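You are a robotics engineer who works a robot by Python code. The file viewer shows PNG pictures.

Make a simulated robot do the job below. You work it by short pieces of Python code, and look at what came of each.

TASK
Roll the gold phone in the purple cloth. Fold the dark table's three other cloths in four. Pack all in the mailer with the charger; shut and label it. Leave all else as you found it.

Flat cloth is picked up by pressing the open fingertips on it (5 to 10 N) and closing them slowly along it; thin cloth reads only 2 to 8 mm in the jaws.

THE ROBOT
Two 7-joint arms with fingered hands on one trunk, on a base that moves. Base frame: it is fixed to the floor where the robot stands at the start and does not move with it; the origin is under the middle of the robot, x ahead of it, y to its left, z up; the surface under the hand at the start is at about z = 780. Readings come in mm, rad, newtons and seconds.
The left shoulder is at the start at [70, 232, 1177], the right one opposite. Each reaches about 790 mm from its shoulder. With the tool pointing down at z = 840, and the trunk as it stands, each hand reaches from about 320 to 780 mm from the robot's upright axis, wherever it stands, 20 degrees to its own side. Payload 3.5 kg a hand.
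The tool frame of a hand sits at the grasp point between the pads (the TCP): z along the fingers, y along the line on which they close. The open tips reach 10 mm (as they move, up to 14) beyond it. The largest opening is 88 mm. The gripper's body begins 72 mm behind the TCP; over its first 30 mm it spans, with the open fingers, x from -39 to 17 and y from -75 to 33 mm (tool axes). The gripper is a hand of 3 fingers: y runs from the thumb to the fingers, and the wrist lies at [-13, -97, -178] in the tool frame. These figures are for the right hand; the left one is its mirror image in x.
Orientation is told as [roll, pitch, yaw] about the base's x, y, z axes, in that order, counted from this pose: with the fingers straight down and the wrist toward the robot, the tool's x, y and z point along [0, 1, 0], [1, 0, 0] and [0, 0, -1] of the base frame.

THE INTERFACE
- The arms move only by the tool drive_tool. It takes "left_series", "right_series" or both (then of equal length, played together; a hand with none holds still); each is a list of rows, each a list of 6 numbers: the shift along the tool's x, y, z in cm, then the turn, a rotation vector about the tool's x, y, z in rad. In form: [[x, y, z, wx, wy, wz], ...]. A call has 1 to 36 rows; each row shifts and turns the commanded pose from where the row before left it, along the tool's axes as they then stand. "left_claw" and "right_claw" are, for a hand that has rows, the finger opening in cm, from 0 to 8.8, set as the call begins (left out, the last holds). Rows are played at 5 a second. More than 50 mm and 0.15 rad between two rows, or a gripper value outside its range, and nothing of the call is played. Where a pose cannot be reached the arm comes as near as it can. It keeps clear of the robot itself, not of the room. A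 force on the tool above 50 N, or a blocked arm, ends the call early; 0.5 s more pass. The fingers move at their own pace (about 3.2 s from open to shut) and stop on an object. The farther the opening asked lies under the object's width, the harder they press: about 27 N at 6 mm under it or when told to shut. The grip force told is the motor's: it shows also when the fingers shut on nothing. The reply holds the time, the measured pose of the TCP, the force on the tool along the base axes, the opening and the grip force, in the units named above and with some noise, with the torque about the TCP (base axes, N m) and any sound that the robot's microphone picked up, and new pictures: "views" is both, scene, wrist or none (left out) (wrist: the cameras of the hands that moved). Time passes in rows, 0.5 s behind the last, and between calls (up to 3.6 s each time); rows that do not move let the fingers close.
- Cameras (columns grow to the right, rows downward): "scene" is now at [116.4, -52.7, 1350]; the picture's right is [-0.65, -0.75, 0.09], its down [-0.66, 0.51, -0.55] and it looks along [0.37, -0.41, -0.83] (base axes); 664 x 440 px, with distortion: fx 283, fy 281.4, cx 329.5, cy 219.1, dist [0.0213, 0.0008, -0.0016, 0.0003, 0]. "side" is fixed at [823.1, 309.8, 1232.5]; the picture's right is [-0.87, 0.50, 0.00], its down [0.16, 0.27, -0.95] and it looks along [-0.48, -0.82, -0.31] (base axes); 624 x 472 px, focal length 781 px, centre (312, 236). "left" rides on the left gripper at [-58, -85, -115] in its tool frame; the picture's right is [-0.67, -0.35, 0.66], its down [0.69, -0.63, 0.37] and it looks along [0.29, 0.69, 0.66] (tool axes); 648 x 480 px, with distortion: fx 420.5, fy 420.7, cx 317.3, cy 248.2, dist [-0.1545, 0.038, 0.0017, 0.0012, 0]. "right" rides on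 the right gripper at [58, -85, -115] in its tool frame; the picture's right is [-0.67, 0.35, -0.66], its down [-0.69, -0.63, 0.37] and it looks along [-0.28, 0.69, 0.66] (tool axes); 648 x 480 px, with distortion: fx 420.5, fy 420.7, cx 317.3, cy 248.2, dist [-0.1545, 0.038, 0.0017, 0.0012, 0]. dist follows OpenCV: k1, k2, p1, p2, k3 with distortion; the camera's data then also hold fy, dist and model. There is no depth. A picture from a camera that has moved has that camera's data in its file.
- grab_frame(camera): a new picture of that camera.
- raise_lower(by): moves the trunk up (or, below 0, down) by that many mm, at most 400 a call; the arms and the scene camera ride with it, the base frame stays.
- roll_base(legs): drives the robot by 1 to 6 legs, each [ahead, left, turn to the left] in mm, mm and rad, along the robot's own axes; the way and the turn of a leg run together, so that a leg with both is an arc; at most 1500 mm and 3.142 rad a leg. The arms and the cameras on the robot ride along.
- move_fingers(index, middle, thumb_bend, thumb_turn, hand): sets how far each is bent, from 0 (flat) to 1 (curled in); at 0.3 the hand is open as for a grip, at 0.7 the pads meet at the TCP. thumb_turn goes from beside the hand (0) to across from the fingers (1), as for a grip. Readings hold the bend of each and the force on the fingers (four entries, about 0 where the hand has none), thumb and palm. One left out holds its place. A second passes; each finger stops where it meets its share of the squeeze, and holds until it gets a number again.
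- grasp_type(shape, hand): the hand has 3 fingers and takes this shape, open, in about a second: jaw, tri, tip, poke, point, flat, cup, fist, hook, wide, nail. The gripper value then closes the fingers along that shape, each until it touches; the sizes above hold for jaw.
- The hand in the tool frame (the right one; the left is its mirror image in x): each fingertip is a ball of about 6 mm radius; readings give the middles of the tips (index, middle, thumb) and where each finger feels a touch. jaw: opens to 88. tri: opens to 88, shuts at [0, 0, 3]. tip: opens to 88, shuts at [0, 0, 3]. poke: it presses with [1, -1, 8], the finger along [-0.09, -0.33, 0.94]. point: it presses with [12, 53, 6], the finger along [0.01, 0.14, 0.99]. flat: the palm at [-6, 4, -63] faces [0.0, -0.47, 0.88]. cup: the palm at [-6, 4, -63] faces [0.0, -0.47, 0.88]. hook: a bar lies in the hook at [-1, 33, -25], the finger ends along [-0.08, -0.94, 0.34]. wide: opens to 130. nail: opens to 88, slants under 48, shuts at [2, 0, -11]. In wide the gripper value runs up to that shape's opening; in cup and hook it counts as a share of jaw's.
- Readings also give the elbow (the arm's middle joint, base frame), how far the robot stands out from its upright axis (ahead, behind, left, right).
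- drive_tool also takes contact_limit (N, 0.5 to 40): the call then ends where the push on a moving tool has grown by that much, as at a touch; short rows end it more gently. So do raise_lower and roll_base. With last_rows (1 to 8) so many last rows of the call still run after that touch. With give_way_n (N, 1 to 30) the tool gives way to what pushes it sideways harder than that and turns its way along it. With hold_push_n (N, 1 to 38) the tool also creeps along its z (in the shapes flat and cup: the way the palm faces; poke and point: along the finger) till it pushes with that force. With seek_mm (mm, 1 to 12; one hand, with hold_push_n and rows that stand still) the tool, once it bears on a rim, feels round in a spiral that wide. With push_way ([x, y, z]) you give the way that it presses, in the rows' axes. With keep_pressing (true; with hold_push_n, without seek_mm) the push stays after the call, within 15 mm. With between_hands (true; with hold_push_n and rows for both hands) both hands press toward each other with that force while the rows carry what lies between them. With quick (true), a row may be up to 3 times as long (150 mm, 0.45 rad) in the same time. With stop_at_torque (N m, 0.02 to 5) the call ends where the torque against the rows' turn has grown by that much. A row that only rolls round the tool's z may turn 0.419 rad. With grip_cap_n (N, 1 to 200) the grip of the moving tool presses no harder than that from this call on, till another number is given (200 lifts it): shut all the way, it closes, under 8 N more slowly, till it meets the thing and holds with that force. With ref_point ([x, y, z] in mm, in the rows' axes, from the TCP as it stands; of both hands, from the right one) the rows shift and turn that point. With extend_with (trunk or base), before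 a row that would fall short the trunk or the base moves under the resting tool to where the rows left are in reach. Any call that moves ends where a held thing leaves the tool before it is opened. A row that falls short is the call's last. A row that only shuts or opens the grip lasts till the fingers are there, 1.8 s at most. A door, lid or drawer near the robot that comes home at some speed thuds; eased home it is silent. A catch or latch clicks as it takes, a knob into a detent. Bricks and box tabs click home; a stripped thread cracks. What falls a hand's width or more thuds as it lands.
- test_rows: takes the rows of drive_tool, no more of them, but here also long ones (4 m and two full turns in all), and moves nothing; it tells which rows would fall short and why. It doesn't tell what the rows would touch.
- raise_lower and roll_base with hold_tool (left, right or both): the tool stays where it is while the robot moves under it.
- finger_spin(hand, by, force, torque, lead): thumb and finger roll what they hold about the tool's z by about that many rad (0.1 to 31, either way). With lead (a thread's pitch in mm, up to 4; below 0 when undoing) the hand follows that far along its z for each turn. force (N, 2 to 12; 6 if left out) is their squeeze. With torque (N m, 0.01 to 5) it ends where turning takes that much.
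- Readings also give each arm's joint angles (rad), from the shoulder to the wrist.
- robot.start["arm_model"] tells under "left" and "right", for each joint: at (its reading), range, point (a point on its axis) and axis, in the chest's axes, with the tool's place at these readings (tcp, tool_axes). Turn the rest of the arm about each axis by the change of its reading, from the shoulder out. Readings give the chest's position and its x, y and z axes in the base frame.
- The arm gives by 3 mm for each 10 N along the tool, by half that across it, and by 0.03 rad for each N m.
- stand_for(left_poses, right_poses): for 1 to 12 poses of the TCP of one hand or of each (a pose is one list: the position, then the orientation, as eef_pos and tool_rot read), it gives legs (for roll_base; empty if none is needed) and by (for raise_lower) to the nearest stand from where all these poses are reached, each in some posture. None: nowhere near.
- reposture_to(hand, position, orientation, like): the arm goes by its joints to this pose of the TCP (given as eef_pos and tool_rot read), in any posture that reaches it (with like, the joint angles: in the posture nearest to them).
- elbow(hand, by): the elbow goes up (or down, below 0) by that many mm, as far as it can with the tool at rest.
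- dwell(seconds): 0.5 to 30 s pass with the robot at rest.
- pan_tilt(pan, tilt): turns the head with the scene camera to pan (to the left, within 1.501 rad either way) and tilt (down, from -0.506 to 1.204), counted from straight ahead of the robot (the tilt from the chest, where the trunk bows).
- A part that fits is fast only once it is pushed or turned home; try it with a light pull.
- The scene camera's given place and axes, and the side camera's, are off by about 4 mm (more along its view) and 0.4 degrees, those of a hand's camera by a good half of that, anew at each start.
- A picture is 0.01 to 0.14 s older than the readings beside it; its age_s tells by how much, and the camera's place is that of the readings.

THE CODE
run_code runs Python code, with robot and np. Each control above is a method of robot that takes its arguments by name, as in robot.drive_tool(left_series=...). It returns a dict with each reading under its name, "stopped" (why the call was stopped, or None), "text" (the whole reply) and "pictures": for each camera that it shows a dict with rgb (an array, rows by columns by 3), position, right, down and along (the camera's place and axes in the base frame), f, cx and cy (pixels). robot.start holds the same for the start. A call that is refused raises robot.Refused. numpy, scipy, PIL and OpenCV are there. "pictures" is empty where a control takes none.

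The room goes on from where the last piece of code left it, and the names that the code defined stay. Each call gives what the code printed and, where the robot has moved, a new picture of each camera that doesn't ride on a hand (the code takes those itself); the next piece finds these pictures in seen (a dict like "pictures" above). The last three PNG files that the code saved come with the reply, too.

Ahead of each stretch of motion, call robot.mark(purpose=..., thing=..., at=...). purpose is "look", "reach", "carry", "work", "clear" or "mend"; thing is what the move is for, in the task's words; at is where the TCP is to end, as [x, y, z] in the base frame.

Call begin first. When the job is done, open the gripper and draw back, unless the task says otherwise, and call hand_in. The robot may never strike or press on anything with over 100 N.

Request:
begin()

```text
The code runs in /workdir/runs/start0.
time_s: 0.0
left_eef_pos: [463.4, -65.3, 1133.0]
left_tool_rot: [-0.002, 0.0, 0.002]
left_wrist_force: [0.0, 0.0, 0.0]
left_torque: [0.0, 0.0, 0.0]
left_grip_width: 87.6
left_grip_force: 0.0
left_shape: jaw
left_bend: [0.3, 0.3, 0.3, 0.97]
left_finger forces: [0.0, 0.0, 0.0, 0.0, 0.0, 0.0]
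left_fingertips: [[-4.6, 49.8, 1.2], [9.2, 50.5, 3.7], [-0.2, -49.6, 0.7]]
left_joint angles: [1.977, 0.527, -1.18, 1.709, 1.967, -2.084, 2.279]
left_elbow: [356.0, 234.0, 1276.0]
right_eef_pos: [355.2, -408.1, 966.9]
right_tool_rot: [0.0, 0.002, 0.0]
right_wrist_force: [0.0, 0.0, 0.0]
right_torque: [0.0, 0.0, 0.0]
right_grip_width: 87.6
right_grip_force: 0.0
right_shape: jaw
right_bend: [0.3, 0.3, 0.3, 0.97]
right_finger forces: [0.0, 0.0, 0.0, 0.0, 0.1, 0.0]
right_fingertips: [[4.2, 48.8, 2.4], [-9.3, 49.4, 2.5], [0.0, -49.6, 1.6]]
right_joint angles: [0.209, 2.416, -0.684, 2.386, 0.653, -0.23, 1.707]
right_elbow: [73.0, -453.0, 1367.0]
trunk travel left (down, up): [-234.0, 221.0]
robot x, y, heading: [-2.4, -2.5, -0.004]
stands out: [530.0, 230.0, 310.0, 530.0]
chest position: [12.0, -1.8, 1157.0]
chest axes: [[0.9912, 0.0002, -0.1321], [0.0, 1.0, 0.0015], [0.1321, -0.0015, 0.9912]]
head pan, tilt: [-0.717, 0.888]
at 0 s; pictures: scene, side
```

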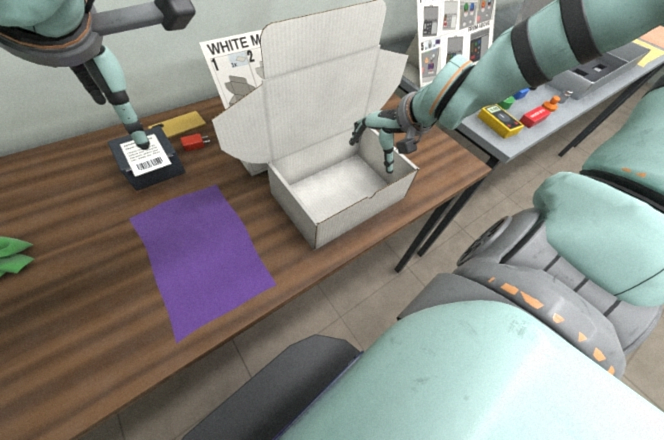

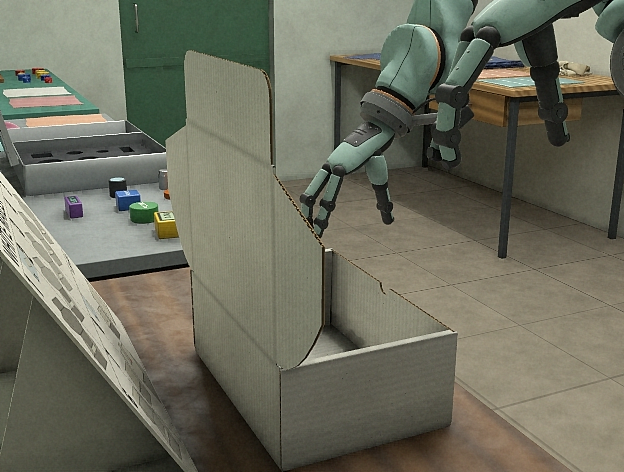

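```python
import numpy as np, cv2, json
from PIL import Image
s=robot.start
print(s.keys())
for k,v in s.items():
    if k not in('pictures','text'): print(k,v)
for k,p in s['pictures'].items():
    print(k,{a:b for a,b in p.items() if a!='rgb'})
def save(p,name,sc=2,crop=None):
    im=p['rgb'] if isinstance(p,dict) else p
    if crop: im=im[crop[1]:crop[3],crop[0]:crop[2]]
    im=cv2.resize(im,None,fx=sc,fy=sc,interpolation=cv2.INTER_CUBIC)
    Image.fromarray(im).save(name)
save(s['pictures']['scene'],'a.png',2)
L=robot.grab_frame(camera='left'); R=robot.grab_frame(camera='right')
print(L.keys())
save(L['pictures']['left'],'b.png',2)
save(R['pictures']['right'],'c.png',2)
```

```text
dict_keys(['stopped', 'text', 'time_s', 'left_eef_pos', 'left_tool_rot', 'left_wrist_force', 'left_torque', 'left_grip_width', 'left_grip_force', 'left_shape', 'left_bend', 'left_finger forces', 'left_fingertips', 'left_joint angles', 'left_elbow', 'right_eef_pos', 'right_tool_rot', 'right_wrist_force', 'right_torque', 'right_grip_width', 'right_grip_force', 'right_shape', 'right_bend', 'right_finger forces', 'right_fingertips', 'right_joint angles', 'right_elbow', 'trunk travel left (down, up)', 'robot x, y, heading', 'stands out', 'chest position', 'chest axes', 'head pan, tilt', 'pictures', 'arm_model'])
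stopped None
time_s 0.0
left_eef_pos [463.4, -65.3, 1133.0]
left_tool_rot [-0.002, 0.0, 0.002]
left_wrist_force [0.0, 0.0, 0.0]
left_torque [0.0, 0.0, 0.0]
left_grip_width 87.6
left_grip_force 0.0
left_shape jaw
left_bend [0.3, 0.3, 0.3, 0.97]
left_finger forces [0.0, 0.0, 0.0, 0.0, 0.0, 0.0]
left_fingertips [[-4.6, 49.8, 1.2], [9.2, 50.5, 3.7], [-0.2, -49.6, 0.7]]
left_joint angles [1.977, 0.527, -1.18, 1.709, 1.967, -2.084, 2.279]
left_elbow [356.0, 234.0, 1276.0]
right_eef_pos [355.2, -408.1, 966.9]
right_tool_rot [0.0, 0.002, 0.0]
right_wrist_force [0.0, 0.0, 0.0]
right_torque [0.0, 0.0, 0.0]
right_grip_width 87.6
right_grip_force 0.0
right_shape jaw
right_bend [0.3, 0.3, 0.3, 0.97]
right_finger forces [0.0, 0.0, 0.0, 0.0, 0.1, 0.0]
right_fingertips [[4.2, 48.8, 2.4], [-9.3, 49.4, 2.5], [0.0, -49.6, 1.6]]
right_joint angles [0.209, 2.416, -0.684, 2.386, 0.653, -0.23, 1.707]
right_elbow [73.0, -453.0, 1367.0]
trunk travel left (down, up) [-234.0, 221.0]
robot x, y, heading [-2.4, -2.5, -0.004]
stands out [530.0, 230.0, 310.0, 530.0]
chest position [12.0, -1.8, 1157.0]
chest axes [[0.9912, 0.0002, -0.1321], [0.0, 1.0, 0.0015], [0.1321, -0.0015, 0.9912]]
head pan, tilt [-0.717, 0.888]
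arm_model {'left': {'at': [1.97763, 0.52796, -1.18019, 1.7085, 1.96699, -2.0834, 2.27992], 'range': [[-1.15192, 2.96706], [-0.40143, 2.56563], [-2.56563, 2.56563], [0.03491, 2.51327], [-2.86234, 2.86234], [-2.86234, 2.86234], [-3.00197, 3.00197]], 'point': [[37.0, 174.8, 0.7], [55.3, 234.0, 27.2], [136.0, 243.3, 66.7], [325.5, 236.3, 163.1], [343.7, 144.5, 184.1], [327.7, -48.5, 201.1], [366.4, -48.6, 162.0]], 'axis': [[0.0005, -0.9558, -0.2941], [-0.398, -0.27, 0.8768], [-0.8935, -0.1024, -0.4371], [0.4471, -0.1149, -0.8871], [0.0824, 0.9928, -0.0871], [-0.8197, 0.5623, -0.1093], [-0.7034, 0.0023, 0.7108]], 'slides': [False, False, False, False, False, False, False], 'tcp': [447.5, -61.8, 37.9], 'tool_axes': [[-0.0013, 1.0, -0.0046], [0.991, 0.0019, 0.1339], [0.1339, -0.0044, -0.991]]}, 'right': {'at': [0.20996, 2.41623, -0.68399, 2.38639, 0.65328, -0.23003, 1.70746], 'range': [[-1.15192, 2.96706], [-0.40143, 2.56563], [-2.56563, 2.56563], [0.03491, 2.51327], [-2.86234, 2.86234], [-2.86234, 2.86234], [-3.00197, 3.00197]], 'point': [[37.0, -171.2, 1.2], [41.1, -238.5, 1.7], [31.2, -298.6, 68.4], [33.1, -451.1, 216.7], [111.2, -455.3, 161.2], [242.9, -417.4, 23.3], [281.5, -417.5, -15.9]], 'axis': [[-0.0009, -0.9549, 0.297], [-0.9776, -0.0617, -0.2014], [-0.1101, -0.6656, 0.7381], [0.4786, 0.6154, 0.6263], [0.6773, 0.1953, -0.7093], [0.9619, 0.1189, 0.2461], [0.7023, -0.0018, -0.7119]], 'slides': [False, False, False, False, False, False, False], 'tcp': [362.4, -405.1, -140.2], 'tool_axes': [[-0.0002, 1.0, -0.0028], [0.9912, 0.0006, 0.1325], [0.1325, -0.0027, -0.9912]]}}
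scene {'position': array([ 116.4,  -52.7, 1350. ]), 'right': array([-0.6518, -0.7535,  0.0857]), 'down': array([-0.6628,  0.5111, -0.5472]), 'along': array([ 0.3685, -0.4135, -0.8326]), 'f': 283.0, 'cx': 329.5, 'cy': 219.1, 'fy': 281.4, 'dist': array([ 0.0213,  0.0008, -0.0016,  0.0003,  0.    ]), 'model': 'radial', 'age_s': 0.043}
right {'position': array([ 270.3, -349.9, 1081.6]), 'right': array([ 0.3491, -0.6694,  0.6557]), 'down': array([-0.6301, -0.6857, -0.3645]), 'along': array([ 0.6937, -0.2859, -0.6612]), 'f': 420.5, 'cx': 317.3, 'cy': 248.2, 'fy': 420.7, 'dist': array([-0.1545,  0.038 ,  0.0017,  0.0012,  0.    ]), 'model': 'radial', 'age_s': 0.043}
left {'position': array([ 377.5, -124.5, 1247.8]), 'right': array([-0.3476, -0.6719, -0.654 ]), 'down': array([-0.63  ,  0.684 , -0.3677]), 'along': array([ 0.6944,  0.2842, -0.6611]), 'f': 420.5, 'cx': 317.3, 'cy': 248.2, 'fy': 420.7, 'dist': array([-0.1545,  0.038 ,  0.0017,  0.0012,  0.    ]), 'model': 'radial', 'age_s': 0.03}
side {'position': array([ 823.1,  309.8, 1232.5]), 'right': array([-0.8657,  0.5006,  0.    ]), 'down': array([ 0.1571,  0.2717, -0.9495]), 'along': array([-0.4753, -0.8219, -0.3138]), 'f': 781.4, 'cx': 312.0, 'cy': 236.0, 'age_s': 0.029}
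dict_keys(['stopped', 'text', 'taken', 'pictures'])
at 0 s; pictures: a.png, b.png, c.png
```

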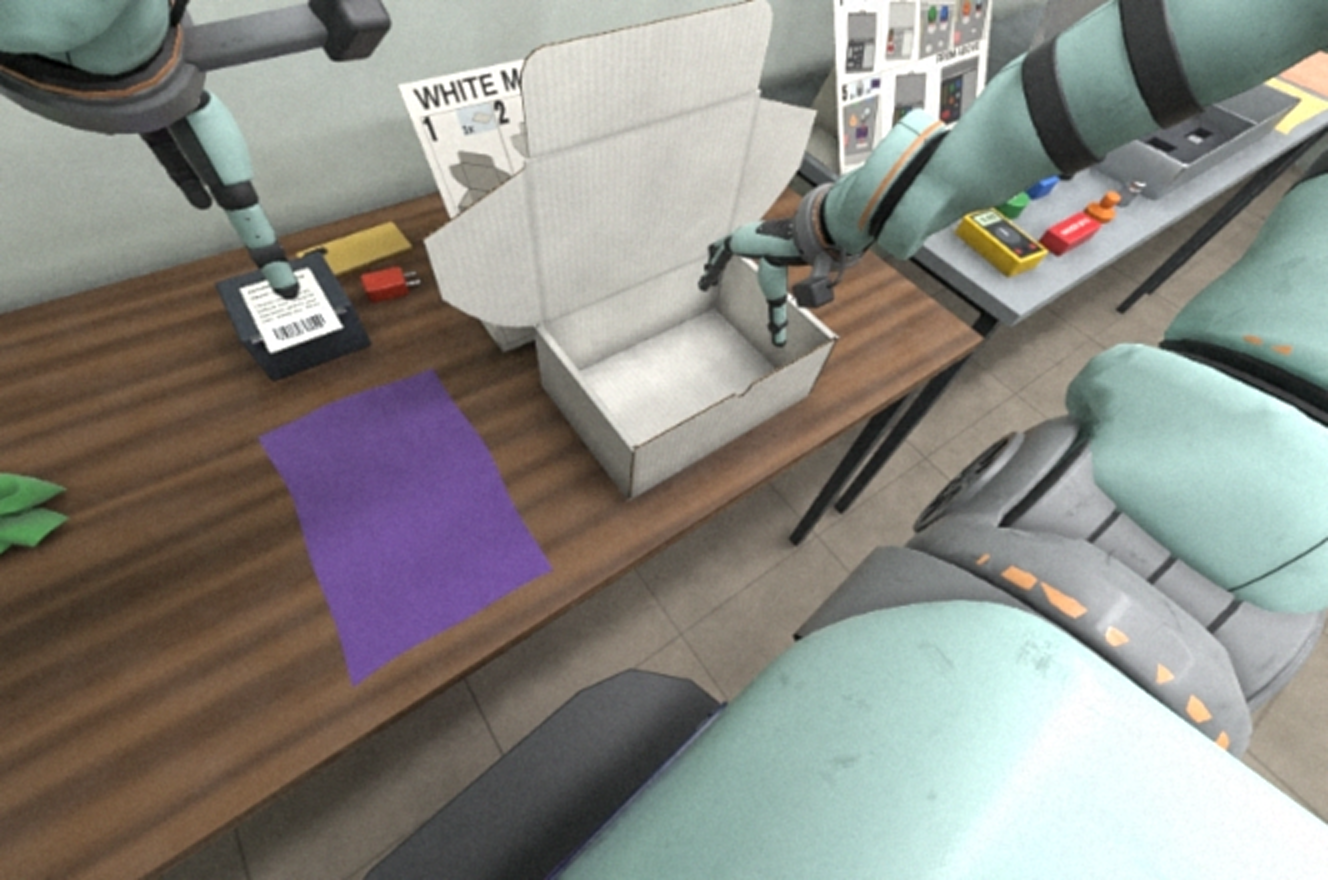

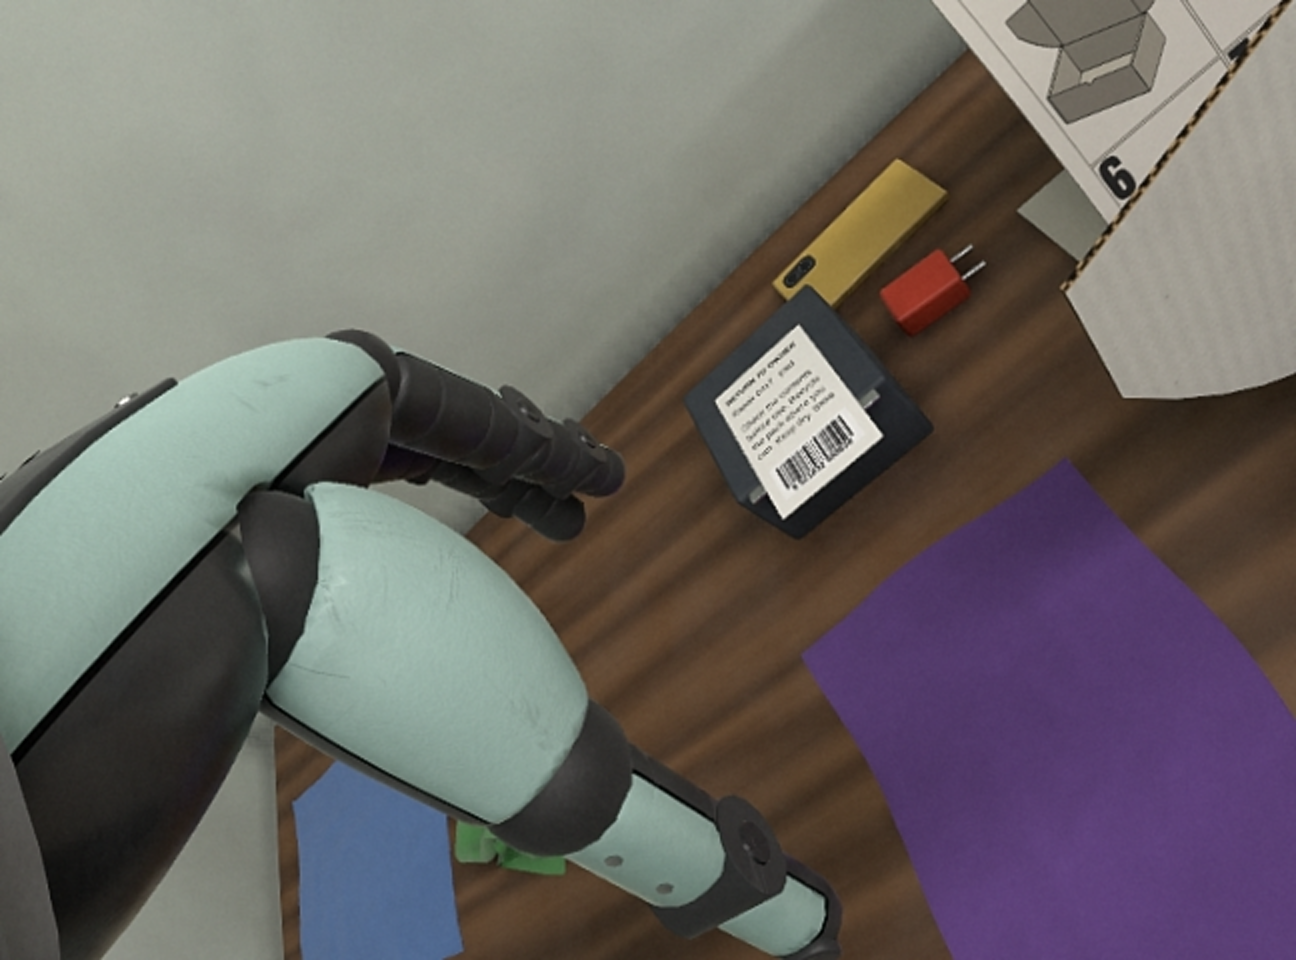

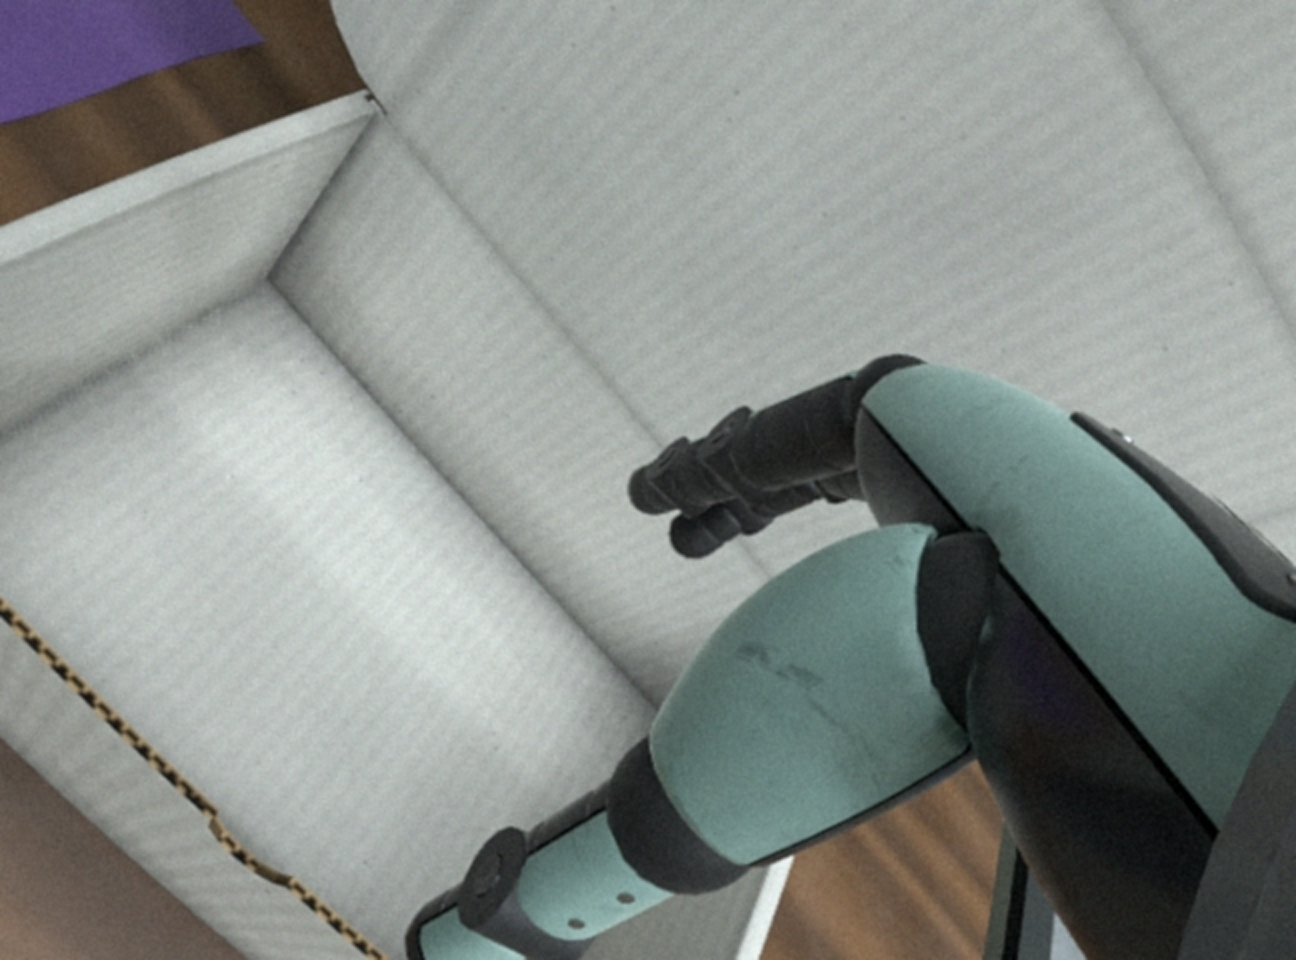

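```python
S0=s['pictures']['scene']; L0=L['pictures']['left']; R0=R['pictures']['right']; SD0=s['pictures']['side']
robot.mark(purpose="look",thing="the dark table's cloths",at=[463,-65,1133])
r=robot.pan_tilt(pan=0.75,tilt=0.75)
S1=r['pictures']['scene']
print({a:b for a,b in S1.items() if a!='rgb'})
save(S1,'a.png',2)
```

```text
{'position': array([ 121.2,   55.1, 1360.7]), 'right': array([ 0.6754, -0.7318, -0.0911]), 'down': array([-0.5915, -0.4637, -0.6597]), 'along': array([ 0.4405,  0.4994, -0.746 ]), 'f': 283.0, 'cx': 329.5, 'cy': 219.1, 'fy': 281.4, 'dist': array([ 0.0213,  0.0008, -0.0016,  0.0003,  0.    ]), 'model': 'radial', 'age_s': 0.026}
at 2 s; pictures: scene, side, a.png
```

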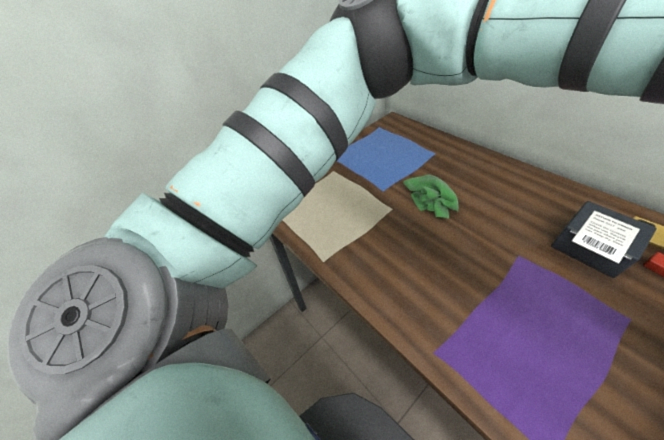

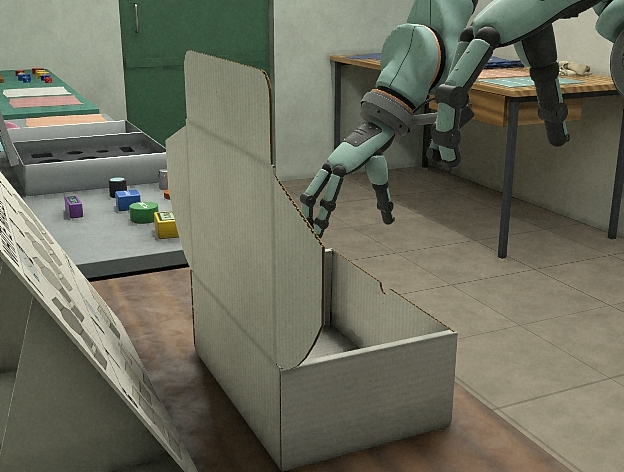

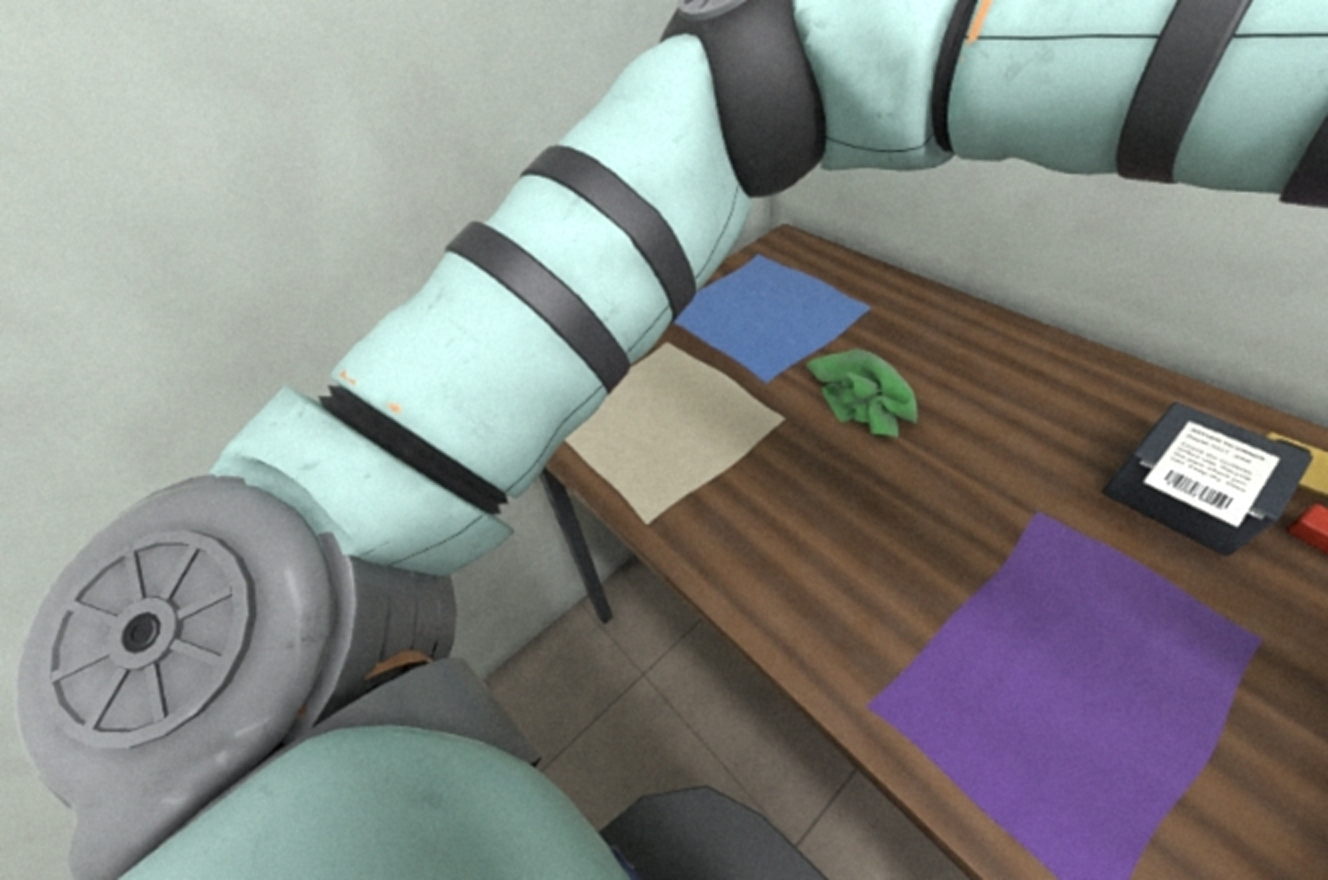

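```python
from scipy.spatial.transform import Rotation as Rot
def KD(p):
    K=np.array([[p['f'],0,p['cx']],[0,p.get('fy',p['f']),p['cy']],[0,0,1.]])
    D=np.array(p.get('dist',np.zeros(5)),float)
    return K,D
def CR(p): return np.array([p['right'],p['down'],p['along']],float)
def proj(p,X):
    X=np.atleast_2d(np.array(X,float)); K,D=KD(p)
    c=(X-p['position'])@CR(p).T
    x=c[:,0]/c[:,2]; y=c[:,1]/c[:,2]; r2=x*x+y*y
    k=1+D[0]*r2+D[1]*r2*r2+D[4]*r2**3
    xd=x*k+2*D[2]*x*y+D[3]*(r2+2*x*x); yd=y*k+D[2]*(r2+2*y*y)+2*D[3]*x*y
    uv=np.c_[K[0,0]*xd+K[0,2],K[1,1]*yd+K[1,2]]
    uv[(c[:,2]<=1)|(r2>3.5)]=-1e4
    return uv
def ray(p,uv):
    K,D=KD(p)
    n=cv2.undistortPointsIter(np.array(uv,float).reshape(-1,1,2),K,D,None,None,(cv2.TERM_CRITERIA_COUNT|cv2.TERM_CRITERIA_EPS,50,1e-9)).reshape(-1,2)
    d=np.c_[n,np.ones(len(n))]@CR(p)
    return d/np.linalg.norm(d,axis=1,keepdims=True)
def onz(p,uv,z=780):
    d=ray(p,uv); t=(z-p['position'][2])/d[:,2]
    return p['position']+d*t[:,None]
def tri(obs):
    A=np.zeros((3,3));b=np.zeros(3);rs=[]
    for p,uv in obs:
        d=ray(p,[uv])[0];M=np.eye(3)-np.outer(d,d);A+=M;b+=M@p['position'];rs.append((M,p['position']))
    X=np.linalg.solve(A,b)
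    return X.round(1),[round(float(np.linalg.norm(M@(X-o))),1) for M,o in rs]
def top(p,xr,yr,z=780,sc=2,grid=50,name=None,pts=None):
    xs=np.arange(xr[1],xr[0],-1/sc); ys=np.arange(yr[1],yr[0],-1/sc)
    Y,X=np.meshgrid(ys,xs)
    uv=proj(p,np.c_[X.ravel(),Y.ravel(),np.full(X.size,z)]).astype(np.float32)
    im=cv2.remap(p['rgb'],uv[:,0].reshape(X.shape),uv[:,1].reshape(X.shape),cv2.INTER_CUBIC)
    im=np.ascontiguousarray(im)
    if grid:
        ov=im.copy()
        for x in range(int(np.ceil(xr[0]/grid))*grid,int(xr[1])+1,grid):
            v=int(round((xr[1]-x)*sc)); cv2.line(ov,(0,v),(im.shape[1],v),(255,255,0),1)
        for y in range(int(np.ceil(yr[0]/grid))*grid,int(yr[1])+1,grid):
            u=int(round((yr[1]-y)*sc)); cv2.line(ov,(u,0),(u,im.shape[0]),(255,255,0),1)
        im=cv2.addWeighted(ov,0.3,im,0.7,0)
        for x in range(int(np.ceil(xr[0]/grid))*grid,int(xr[1])+1,grid):
            v=int(round((xr[1]-x)*sc)); cv2.putText(im,str(x),(2,v-2),0,0.42,(255,255,0),1,cv2.LINE_AA)
        for y in range(int(np.ceil(yr[0]/grid))*grid,int(yr[1])+1,grid):
            u=int(round((yr[1]-y)*sc)); cv2.putText(im,str(y),(u+2,12),0,0.42,(255,255,0),1,cv2.LINE_AA)
    if pts is not None:
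        for q in pts: cv2.circle(im,(int((yr[1]-q[1])*sc),int((xr[1]-q[0])*sc)),3,(255,0,0),-1)
    if name: Image.fromarray(im).save(name)
    return im
top(S0,(200,900),(-750,350),sc=1.2,name='a.png')
top(S1,(200,900),(-200,1050),sc=1.1,name='b.png')
top(L0,(300,900),(-300,300),sc=2,name='c.png')
for nm,ob in dict(pc_fl=[(S0,(130,218.5)),(S1,(520,256)),(L0,(401.5,327))],pc_fr=[(S0,(217.5,185.5)),(S1,(630,319.5)),(L0,(533.5,229.5))],pc_nl=[(S0,(177.5,342)),(S1,(434.5,353.5))]).items(): print(nm,tri(ob))
```

```text
pc_fl (array([649.4,  22.8, 778.8]), [5.1, 1.5, 3.8])
pc_fr (array([ 641.4, -180.5,  758.3]), [5.2, 3.2, 3.2])
pc_nl (array([348.8,  60.4, 747.9]), [1.2, 1.2])
at 2 s; pictures: a.png, b.png, c.png
```

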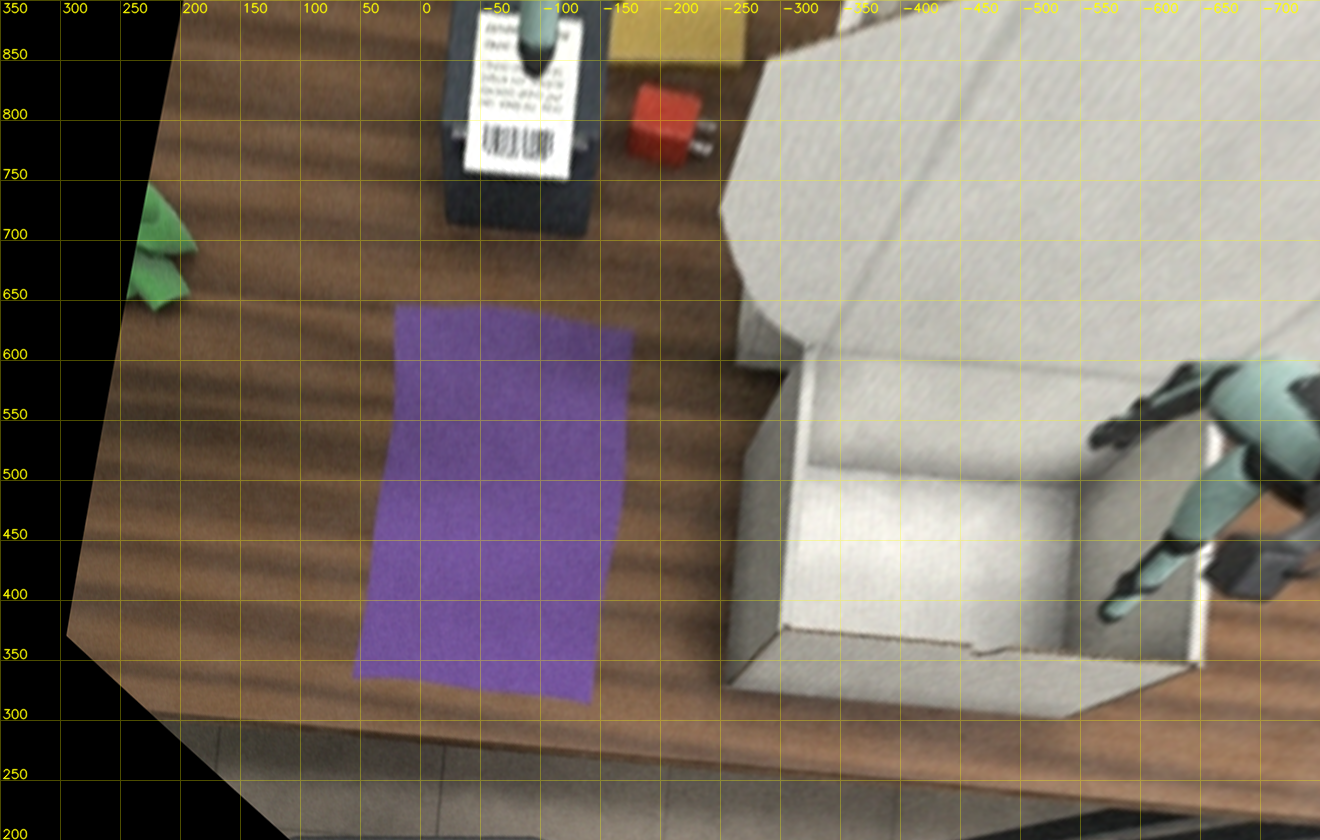

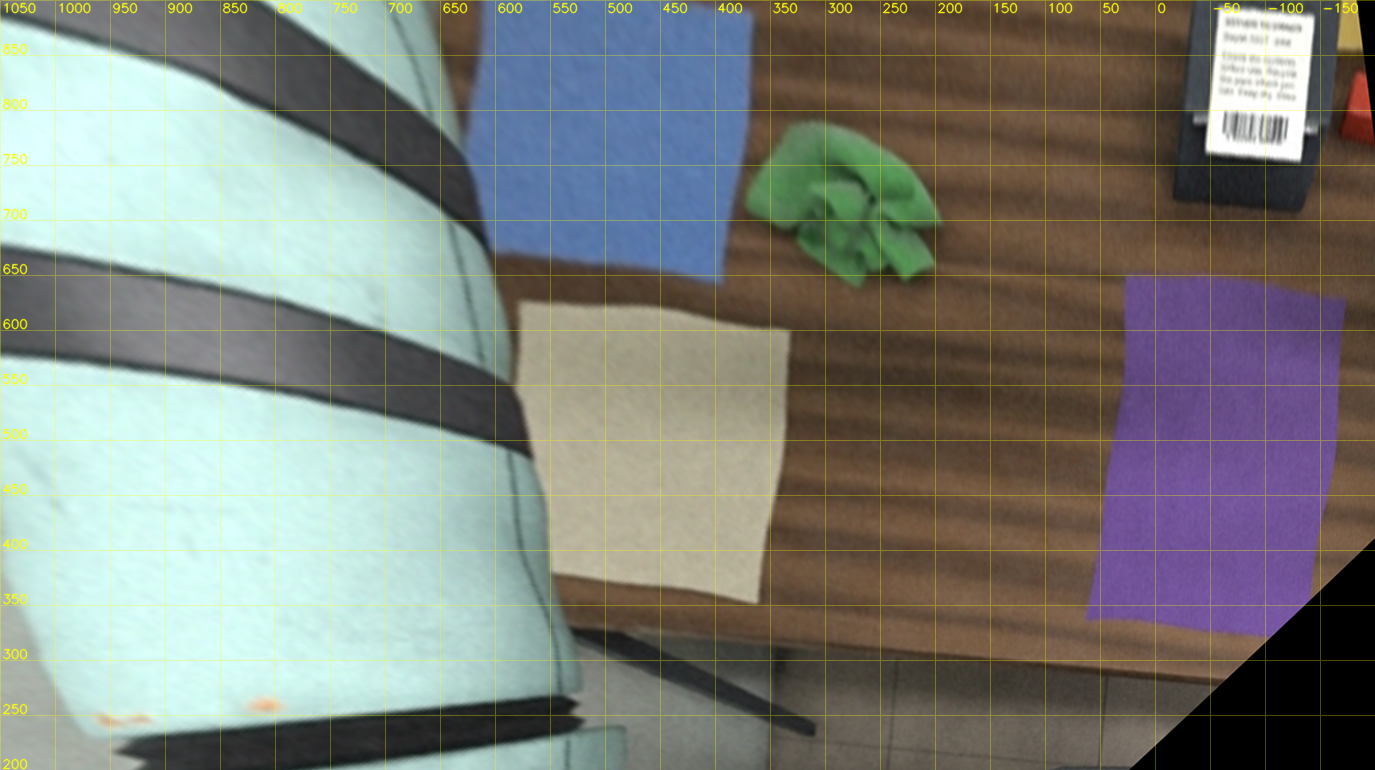

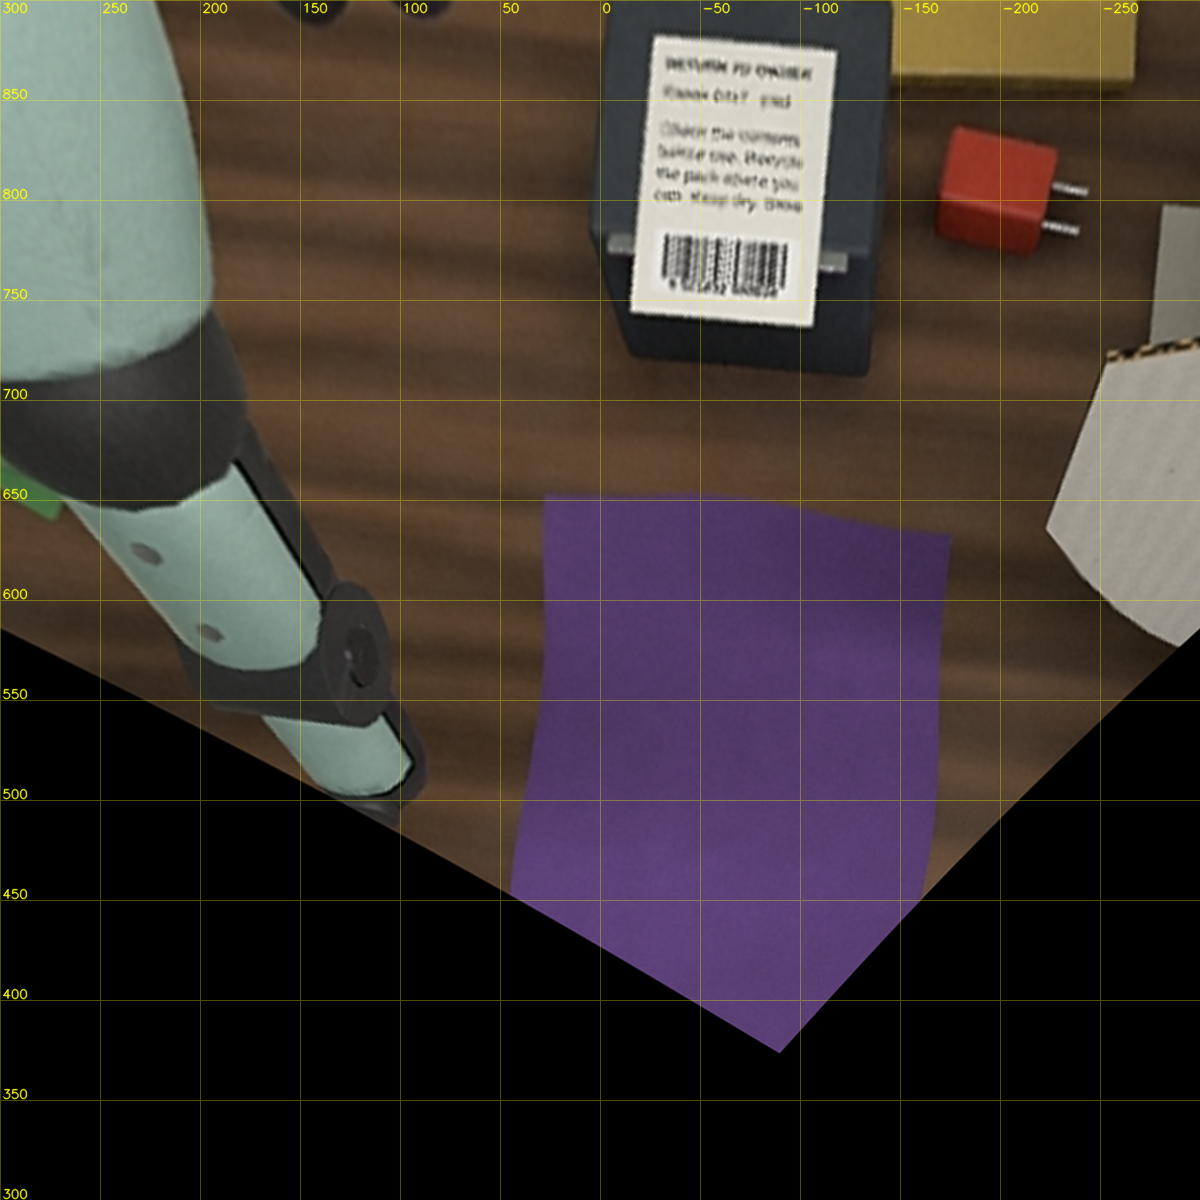

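```python
def zoom(p,crop,sc,name,grid=10,pts=None):
    im=p['rgb'][crop[1]:crop[3],crop[0]:crop[2]]
    im=np.ascontiguousarray(cv2.resize(im,None,fx=sc,fy=sc,interpolation=cv2.INTER_CUBIC))
    if grid:
        for u in range(int(np.ceil(crop[0]/grid))*grid,crop[2],grid):
            x=int((u-crop[0]+.5)*sc); cv2.line(im,(x,0),(x,8),(255,255,0),1); 
            if u%(2*grid)==0: cv2.putText(im,str(u),(x-10,20),0,0.4,(255,255,0),1,cv2.LINE_AA)
        for v in range(int(np.ceil(crop[1]/grid))*grid,crop[3],grid):
            y=int((v-crop[1]+.5)*sc); cv2.line(im,(0,y),(8,y),(255,255,0),1); 
            if v%(2*grid)==0: cv2.putText(im,str(v),(10,y+4),0,0.4,(255,255,0),1,cv2.LINE_AA)
    if pts is not None:
        for q in proj(p,pts): cv2.circle(im,(int((q[0]-crop[0]+.5)*sc),int((q[1]-crop[1]+.5)*sc)),3,(255,0,0),-1)
    Image.fromarray(im).save(name)
def zp(crop,sc,x,y): return (crop[0]+x/sc-.5,crop[1]+y/sc-.5)
zoom(L0,(330,60,530,280),5,'a.png')
zoom(S0,(190,0,440,260),4,'b.png')
zoom(SD0,(140,30,480,472),2.5,'c.png')
```

```text
at 2 s; pictures: a.png, b.png, c.png
```

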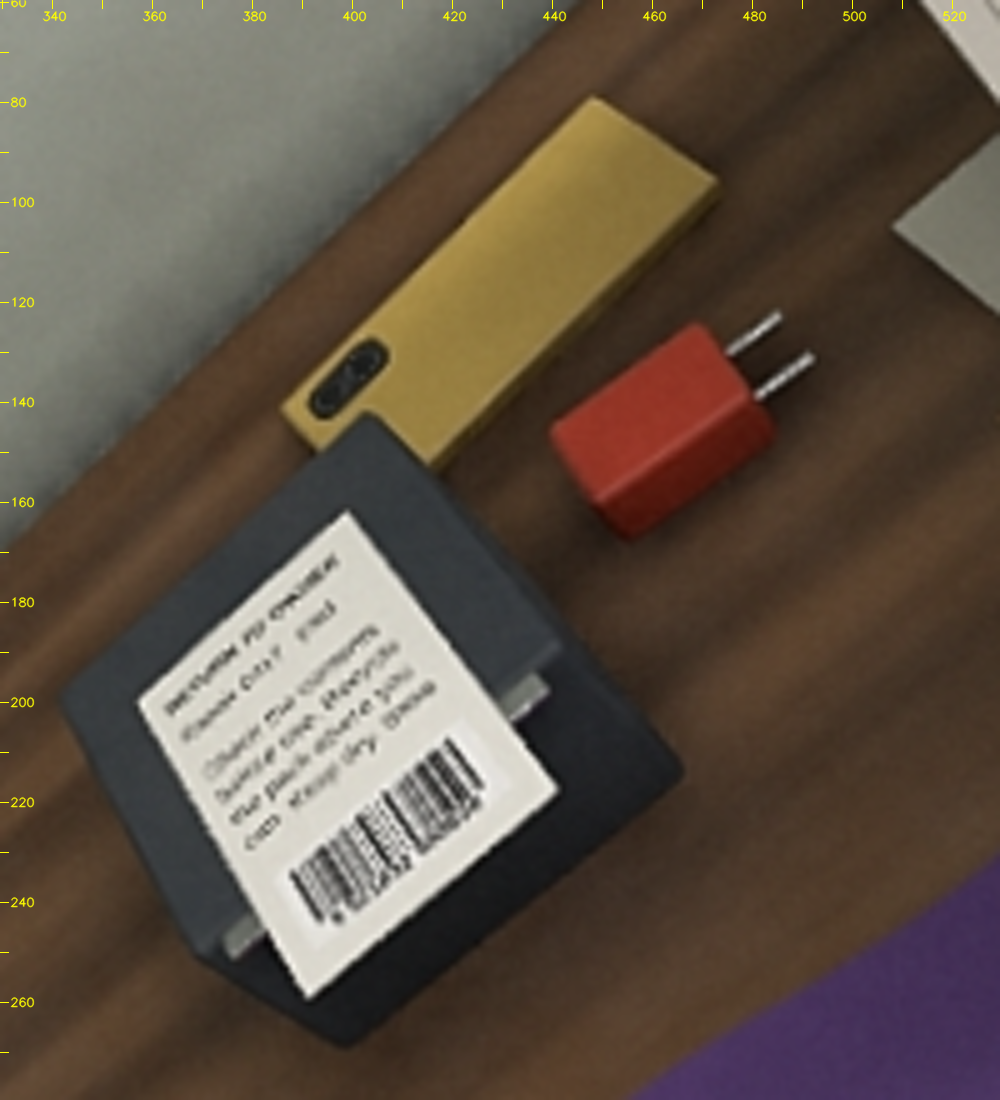

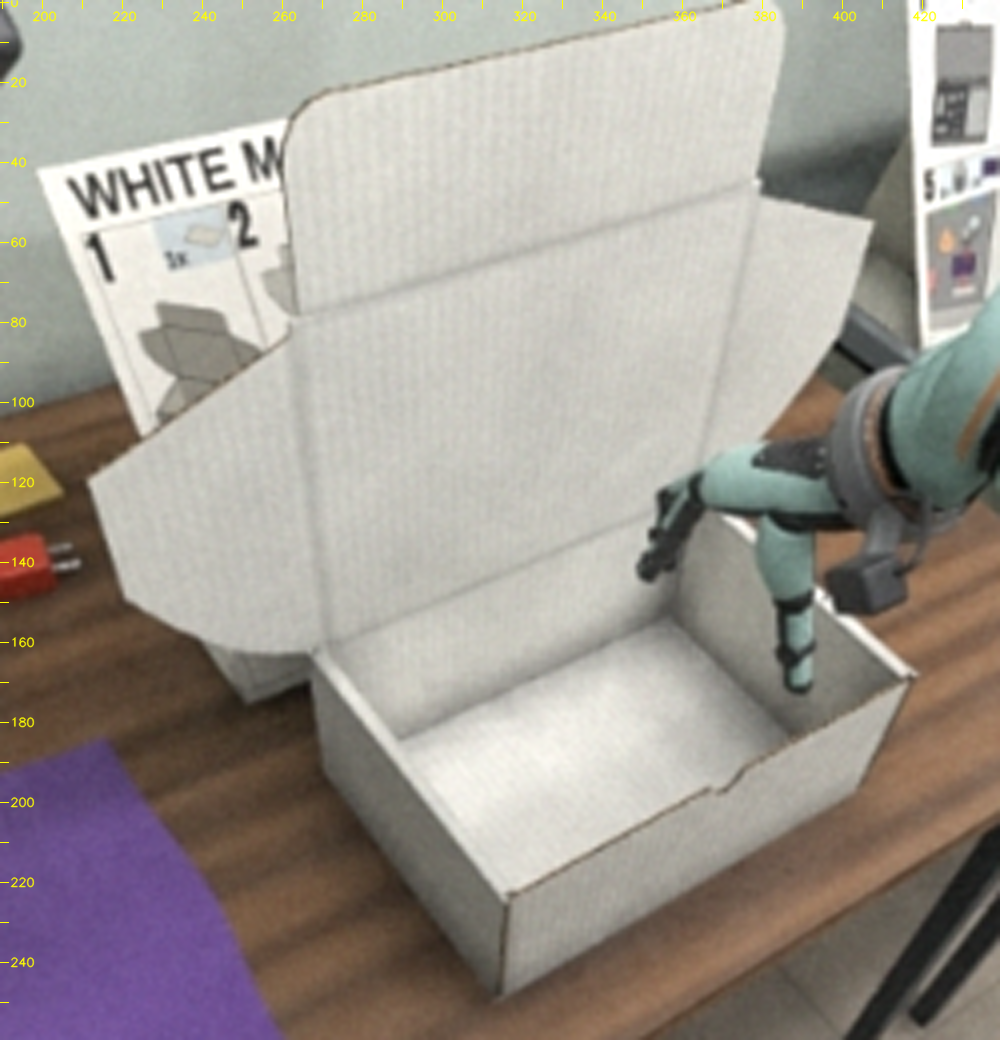

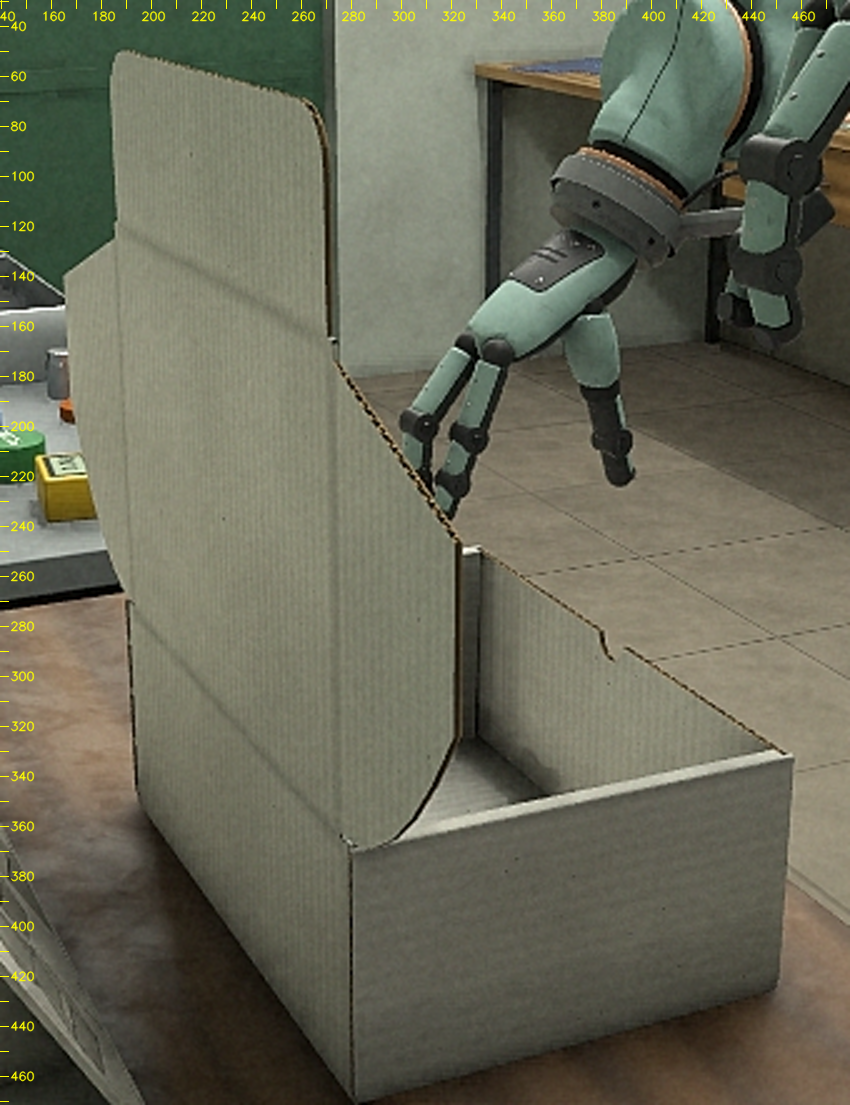

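```python
cb=(190,0);cc=(140,30);ca=(330,60)
b=lambda x,y:(S0,zp(cb,4,x,y)); c=lambda x,y:(SD0,zp(cc,2.5,x,y)); a=lambda x,y:(L0,zp(ca,5,x,y))
for nm,ob in dict(
 NLtop=[b(507,897),c(793,756)],NLbot=[b(501,997),c(778,988)],
 FLtop=[b(311,655),c(352,851)],FLbot=[b(325,775),c(355,1102)],
 NRtop=[b(918,674),c(478,547)],
 lidTL=[b(292,318),c(333,340)],lidTR=[b(760,181),c(116,222)],
 wingL1=[b(88,481),c(460,542),(L0,(531,145))],wingL2=[b(124,598),c(460,738),(L0,(561.5,199))],
 wingR1=[b(874,221),c(64,276)],
 notch=[b(722,792),c(612,658)],
 ).items(): print(nm,tri(ob))
print('NRbot',onz(S0,[b(860,785)[1]]))
print('phone',onz(L0,[a(593,96)[1],a(719,180)[1],a(280,407)[1]],789))
print('phone S0',onz(S0,[(196.5,110.5),(206,123)],789))
zoom(S0,(100,90,230,200),8,'a.png')
zoom(S1,(540,185,664,295),8,'b.png')
```

```text
NLtop (array([ 327.3, -252.9,  886.8]), [2.4, 2.4])
NLbot (array([ 327.3, -254.6,  777. ]), [3.5, 3.5])
FLtop (array([ 520.4, -272.4,  883.4]), [0.4, 0.4])
FLbot (array([ 521.7, -271.1,  775.2]), [0.1, 0.1])
NRtop (array([ 302.2, -540.8,  885.6]), [0.2, 0.2])
lidTL (array([ 518.3, -284.4, 1075.6]), [1.4, 1.4])
lidTR (array([ 496.3, -545.9, 1075.2]), [2.5, 2.5])
wingL1 (array([ 529. , -183.4, 1034. ]), [4.0, 1.3, 4.5])
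wingL2 (array([ 528.6, -183.4,  967.7]), [2.1, 1.2, 2.7])
wingR1 (array([ 488. , -646.5, 1032.1]), [2.0, 2.0])
notch (array([ 315.6, -394.9,  875.3]), [0.4, 0.4])
NRbot [[ 303.44687341 -540.952663    780.        ]]
phone [[ 918.34292257 -265.84990528  789.        ]
 [ 850.70436229 -263.98831346  789.        ]
 [ 922.79979102 -126.87775307  789.        ]]
phone S0 [[ 898.84020647 -270.51829836  789.        ]
 [ 833.80109835 -265.81907083  789.        ]]
at 2 s; pictures: a.png, b.png
```

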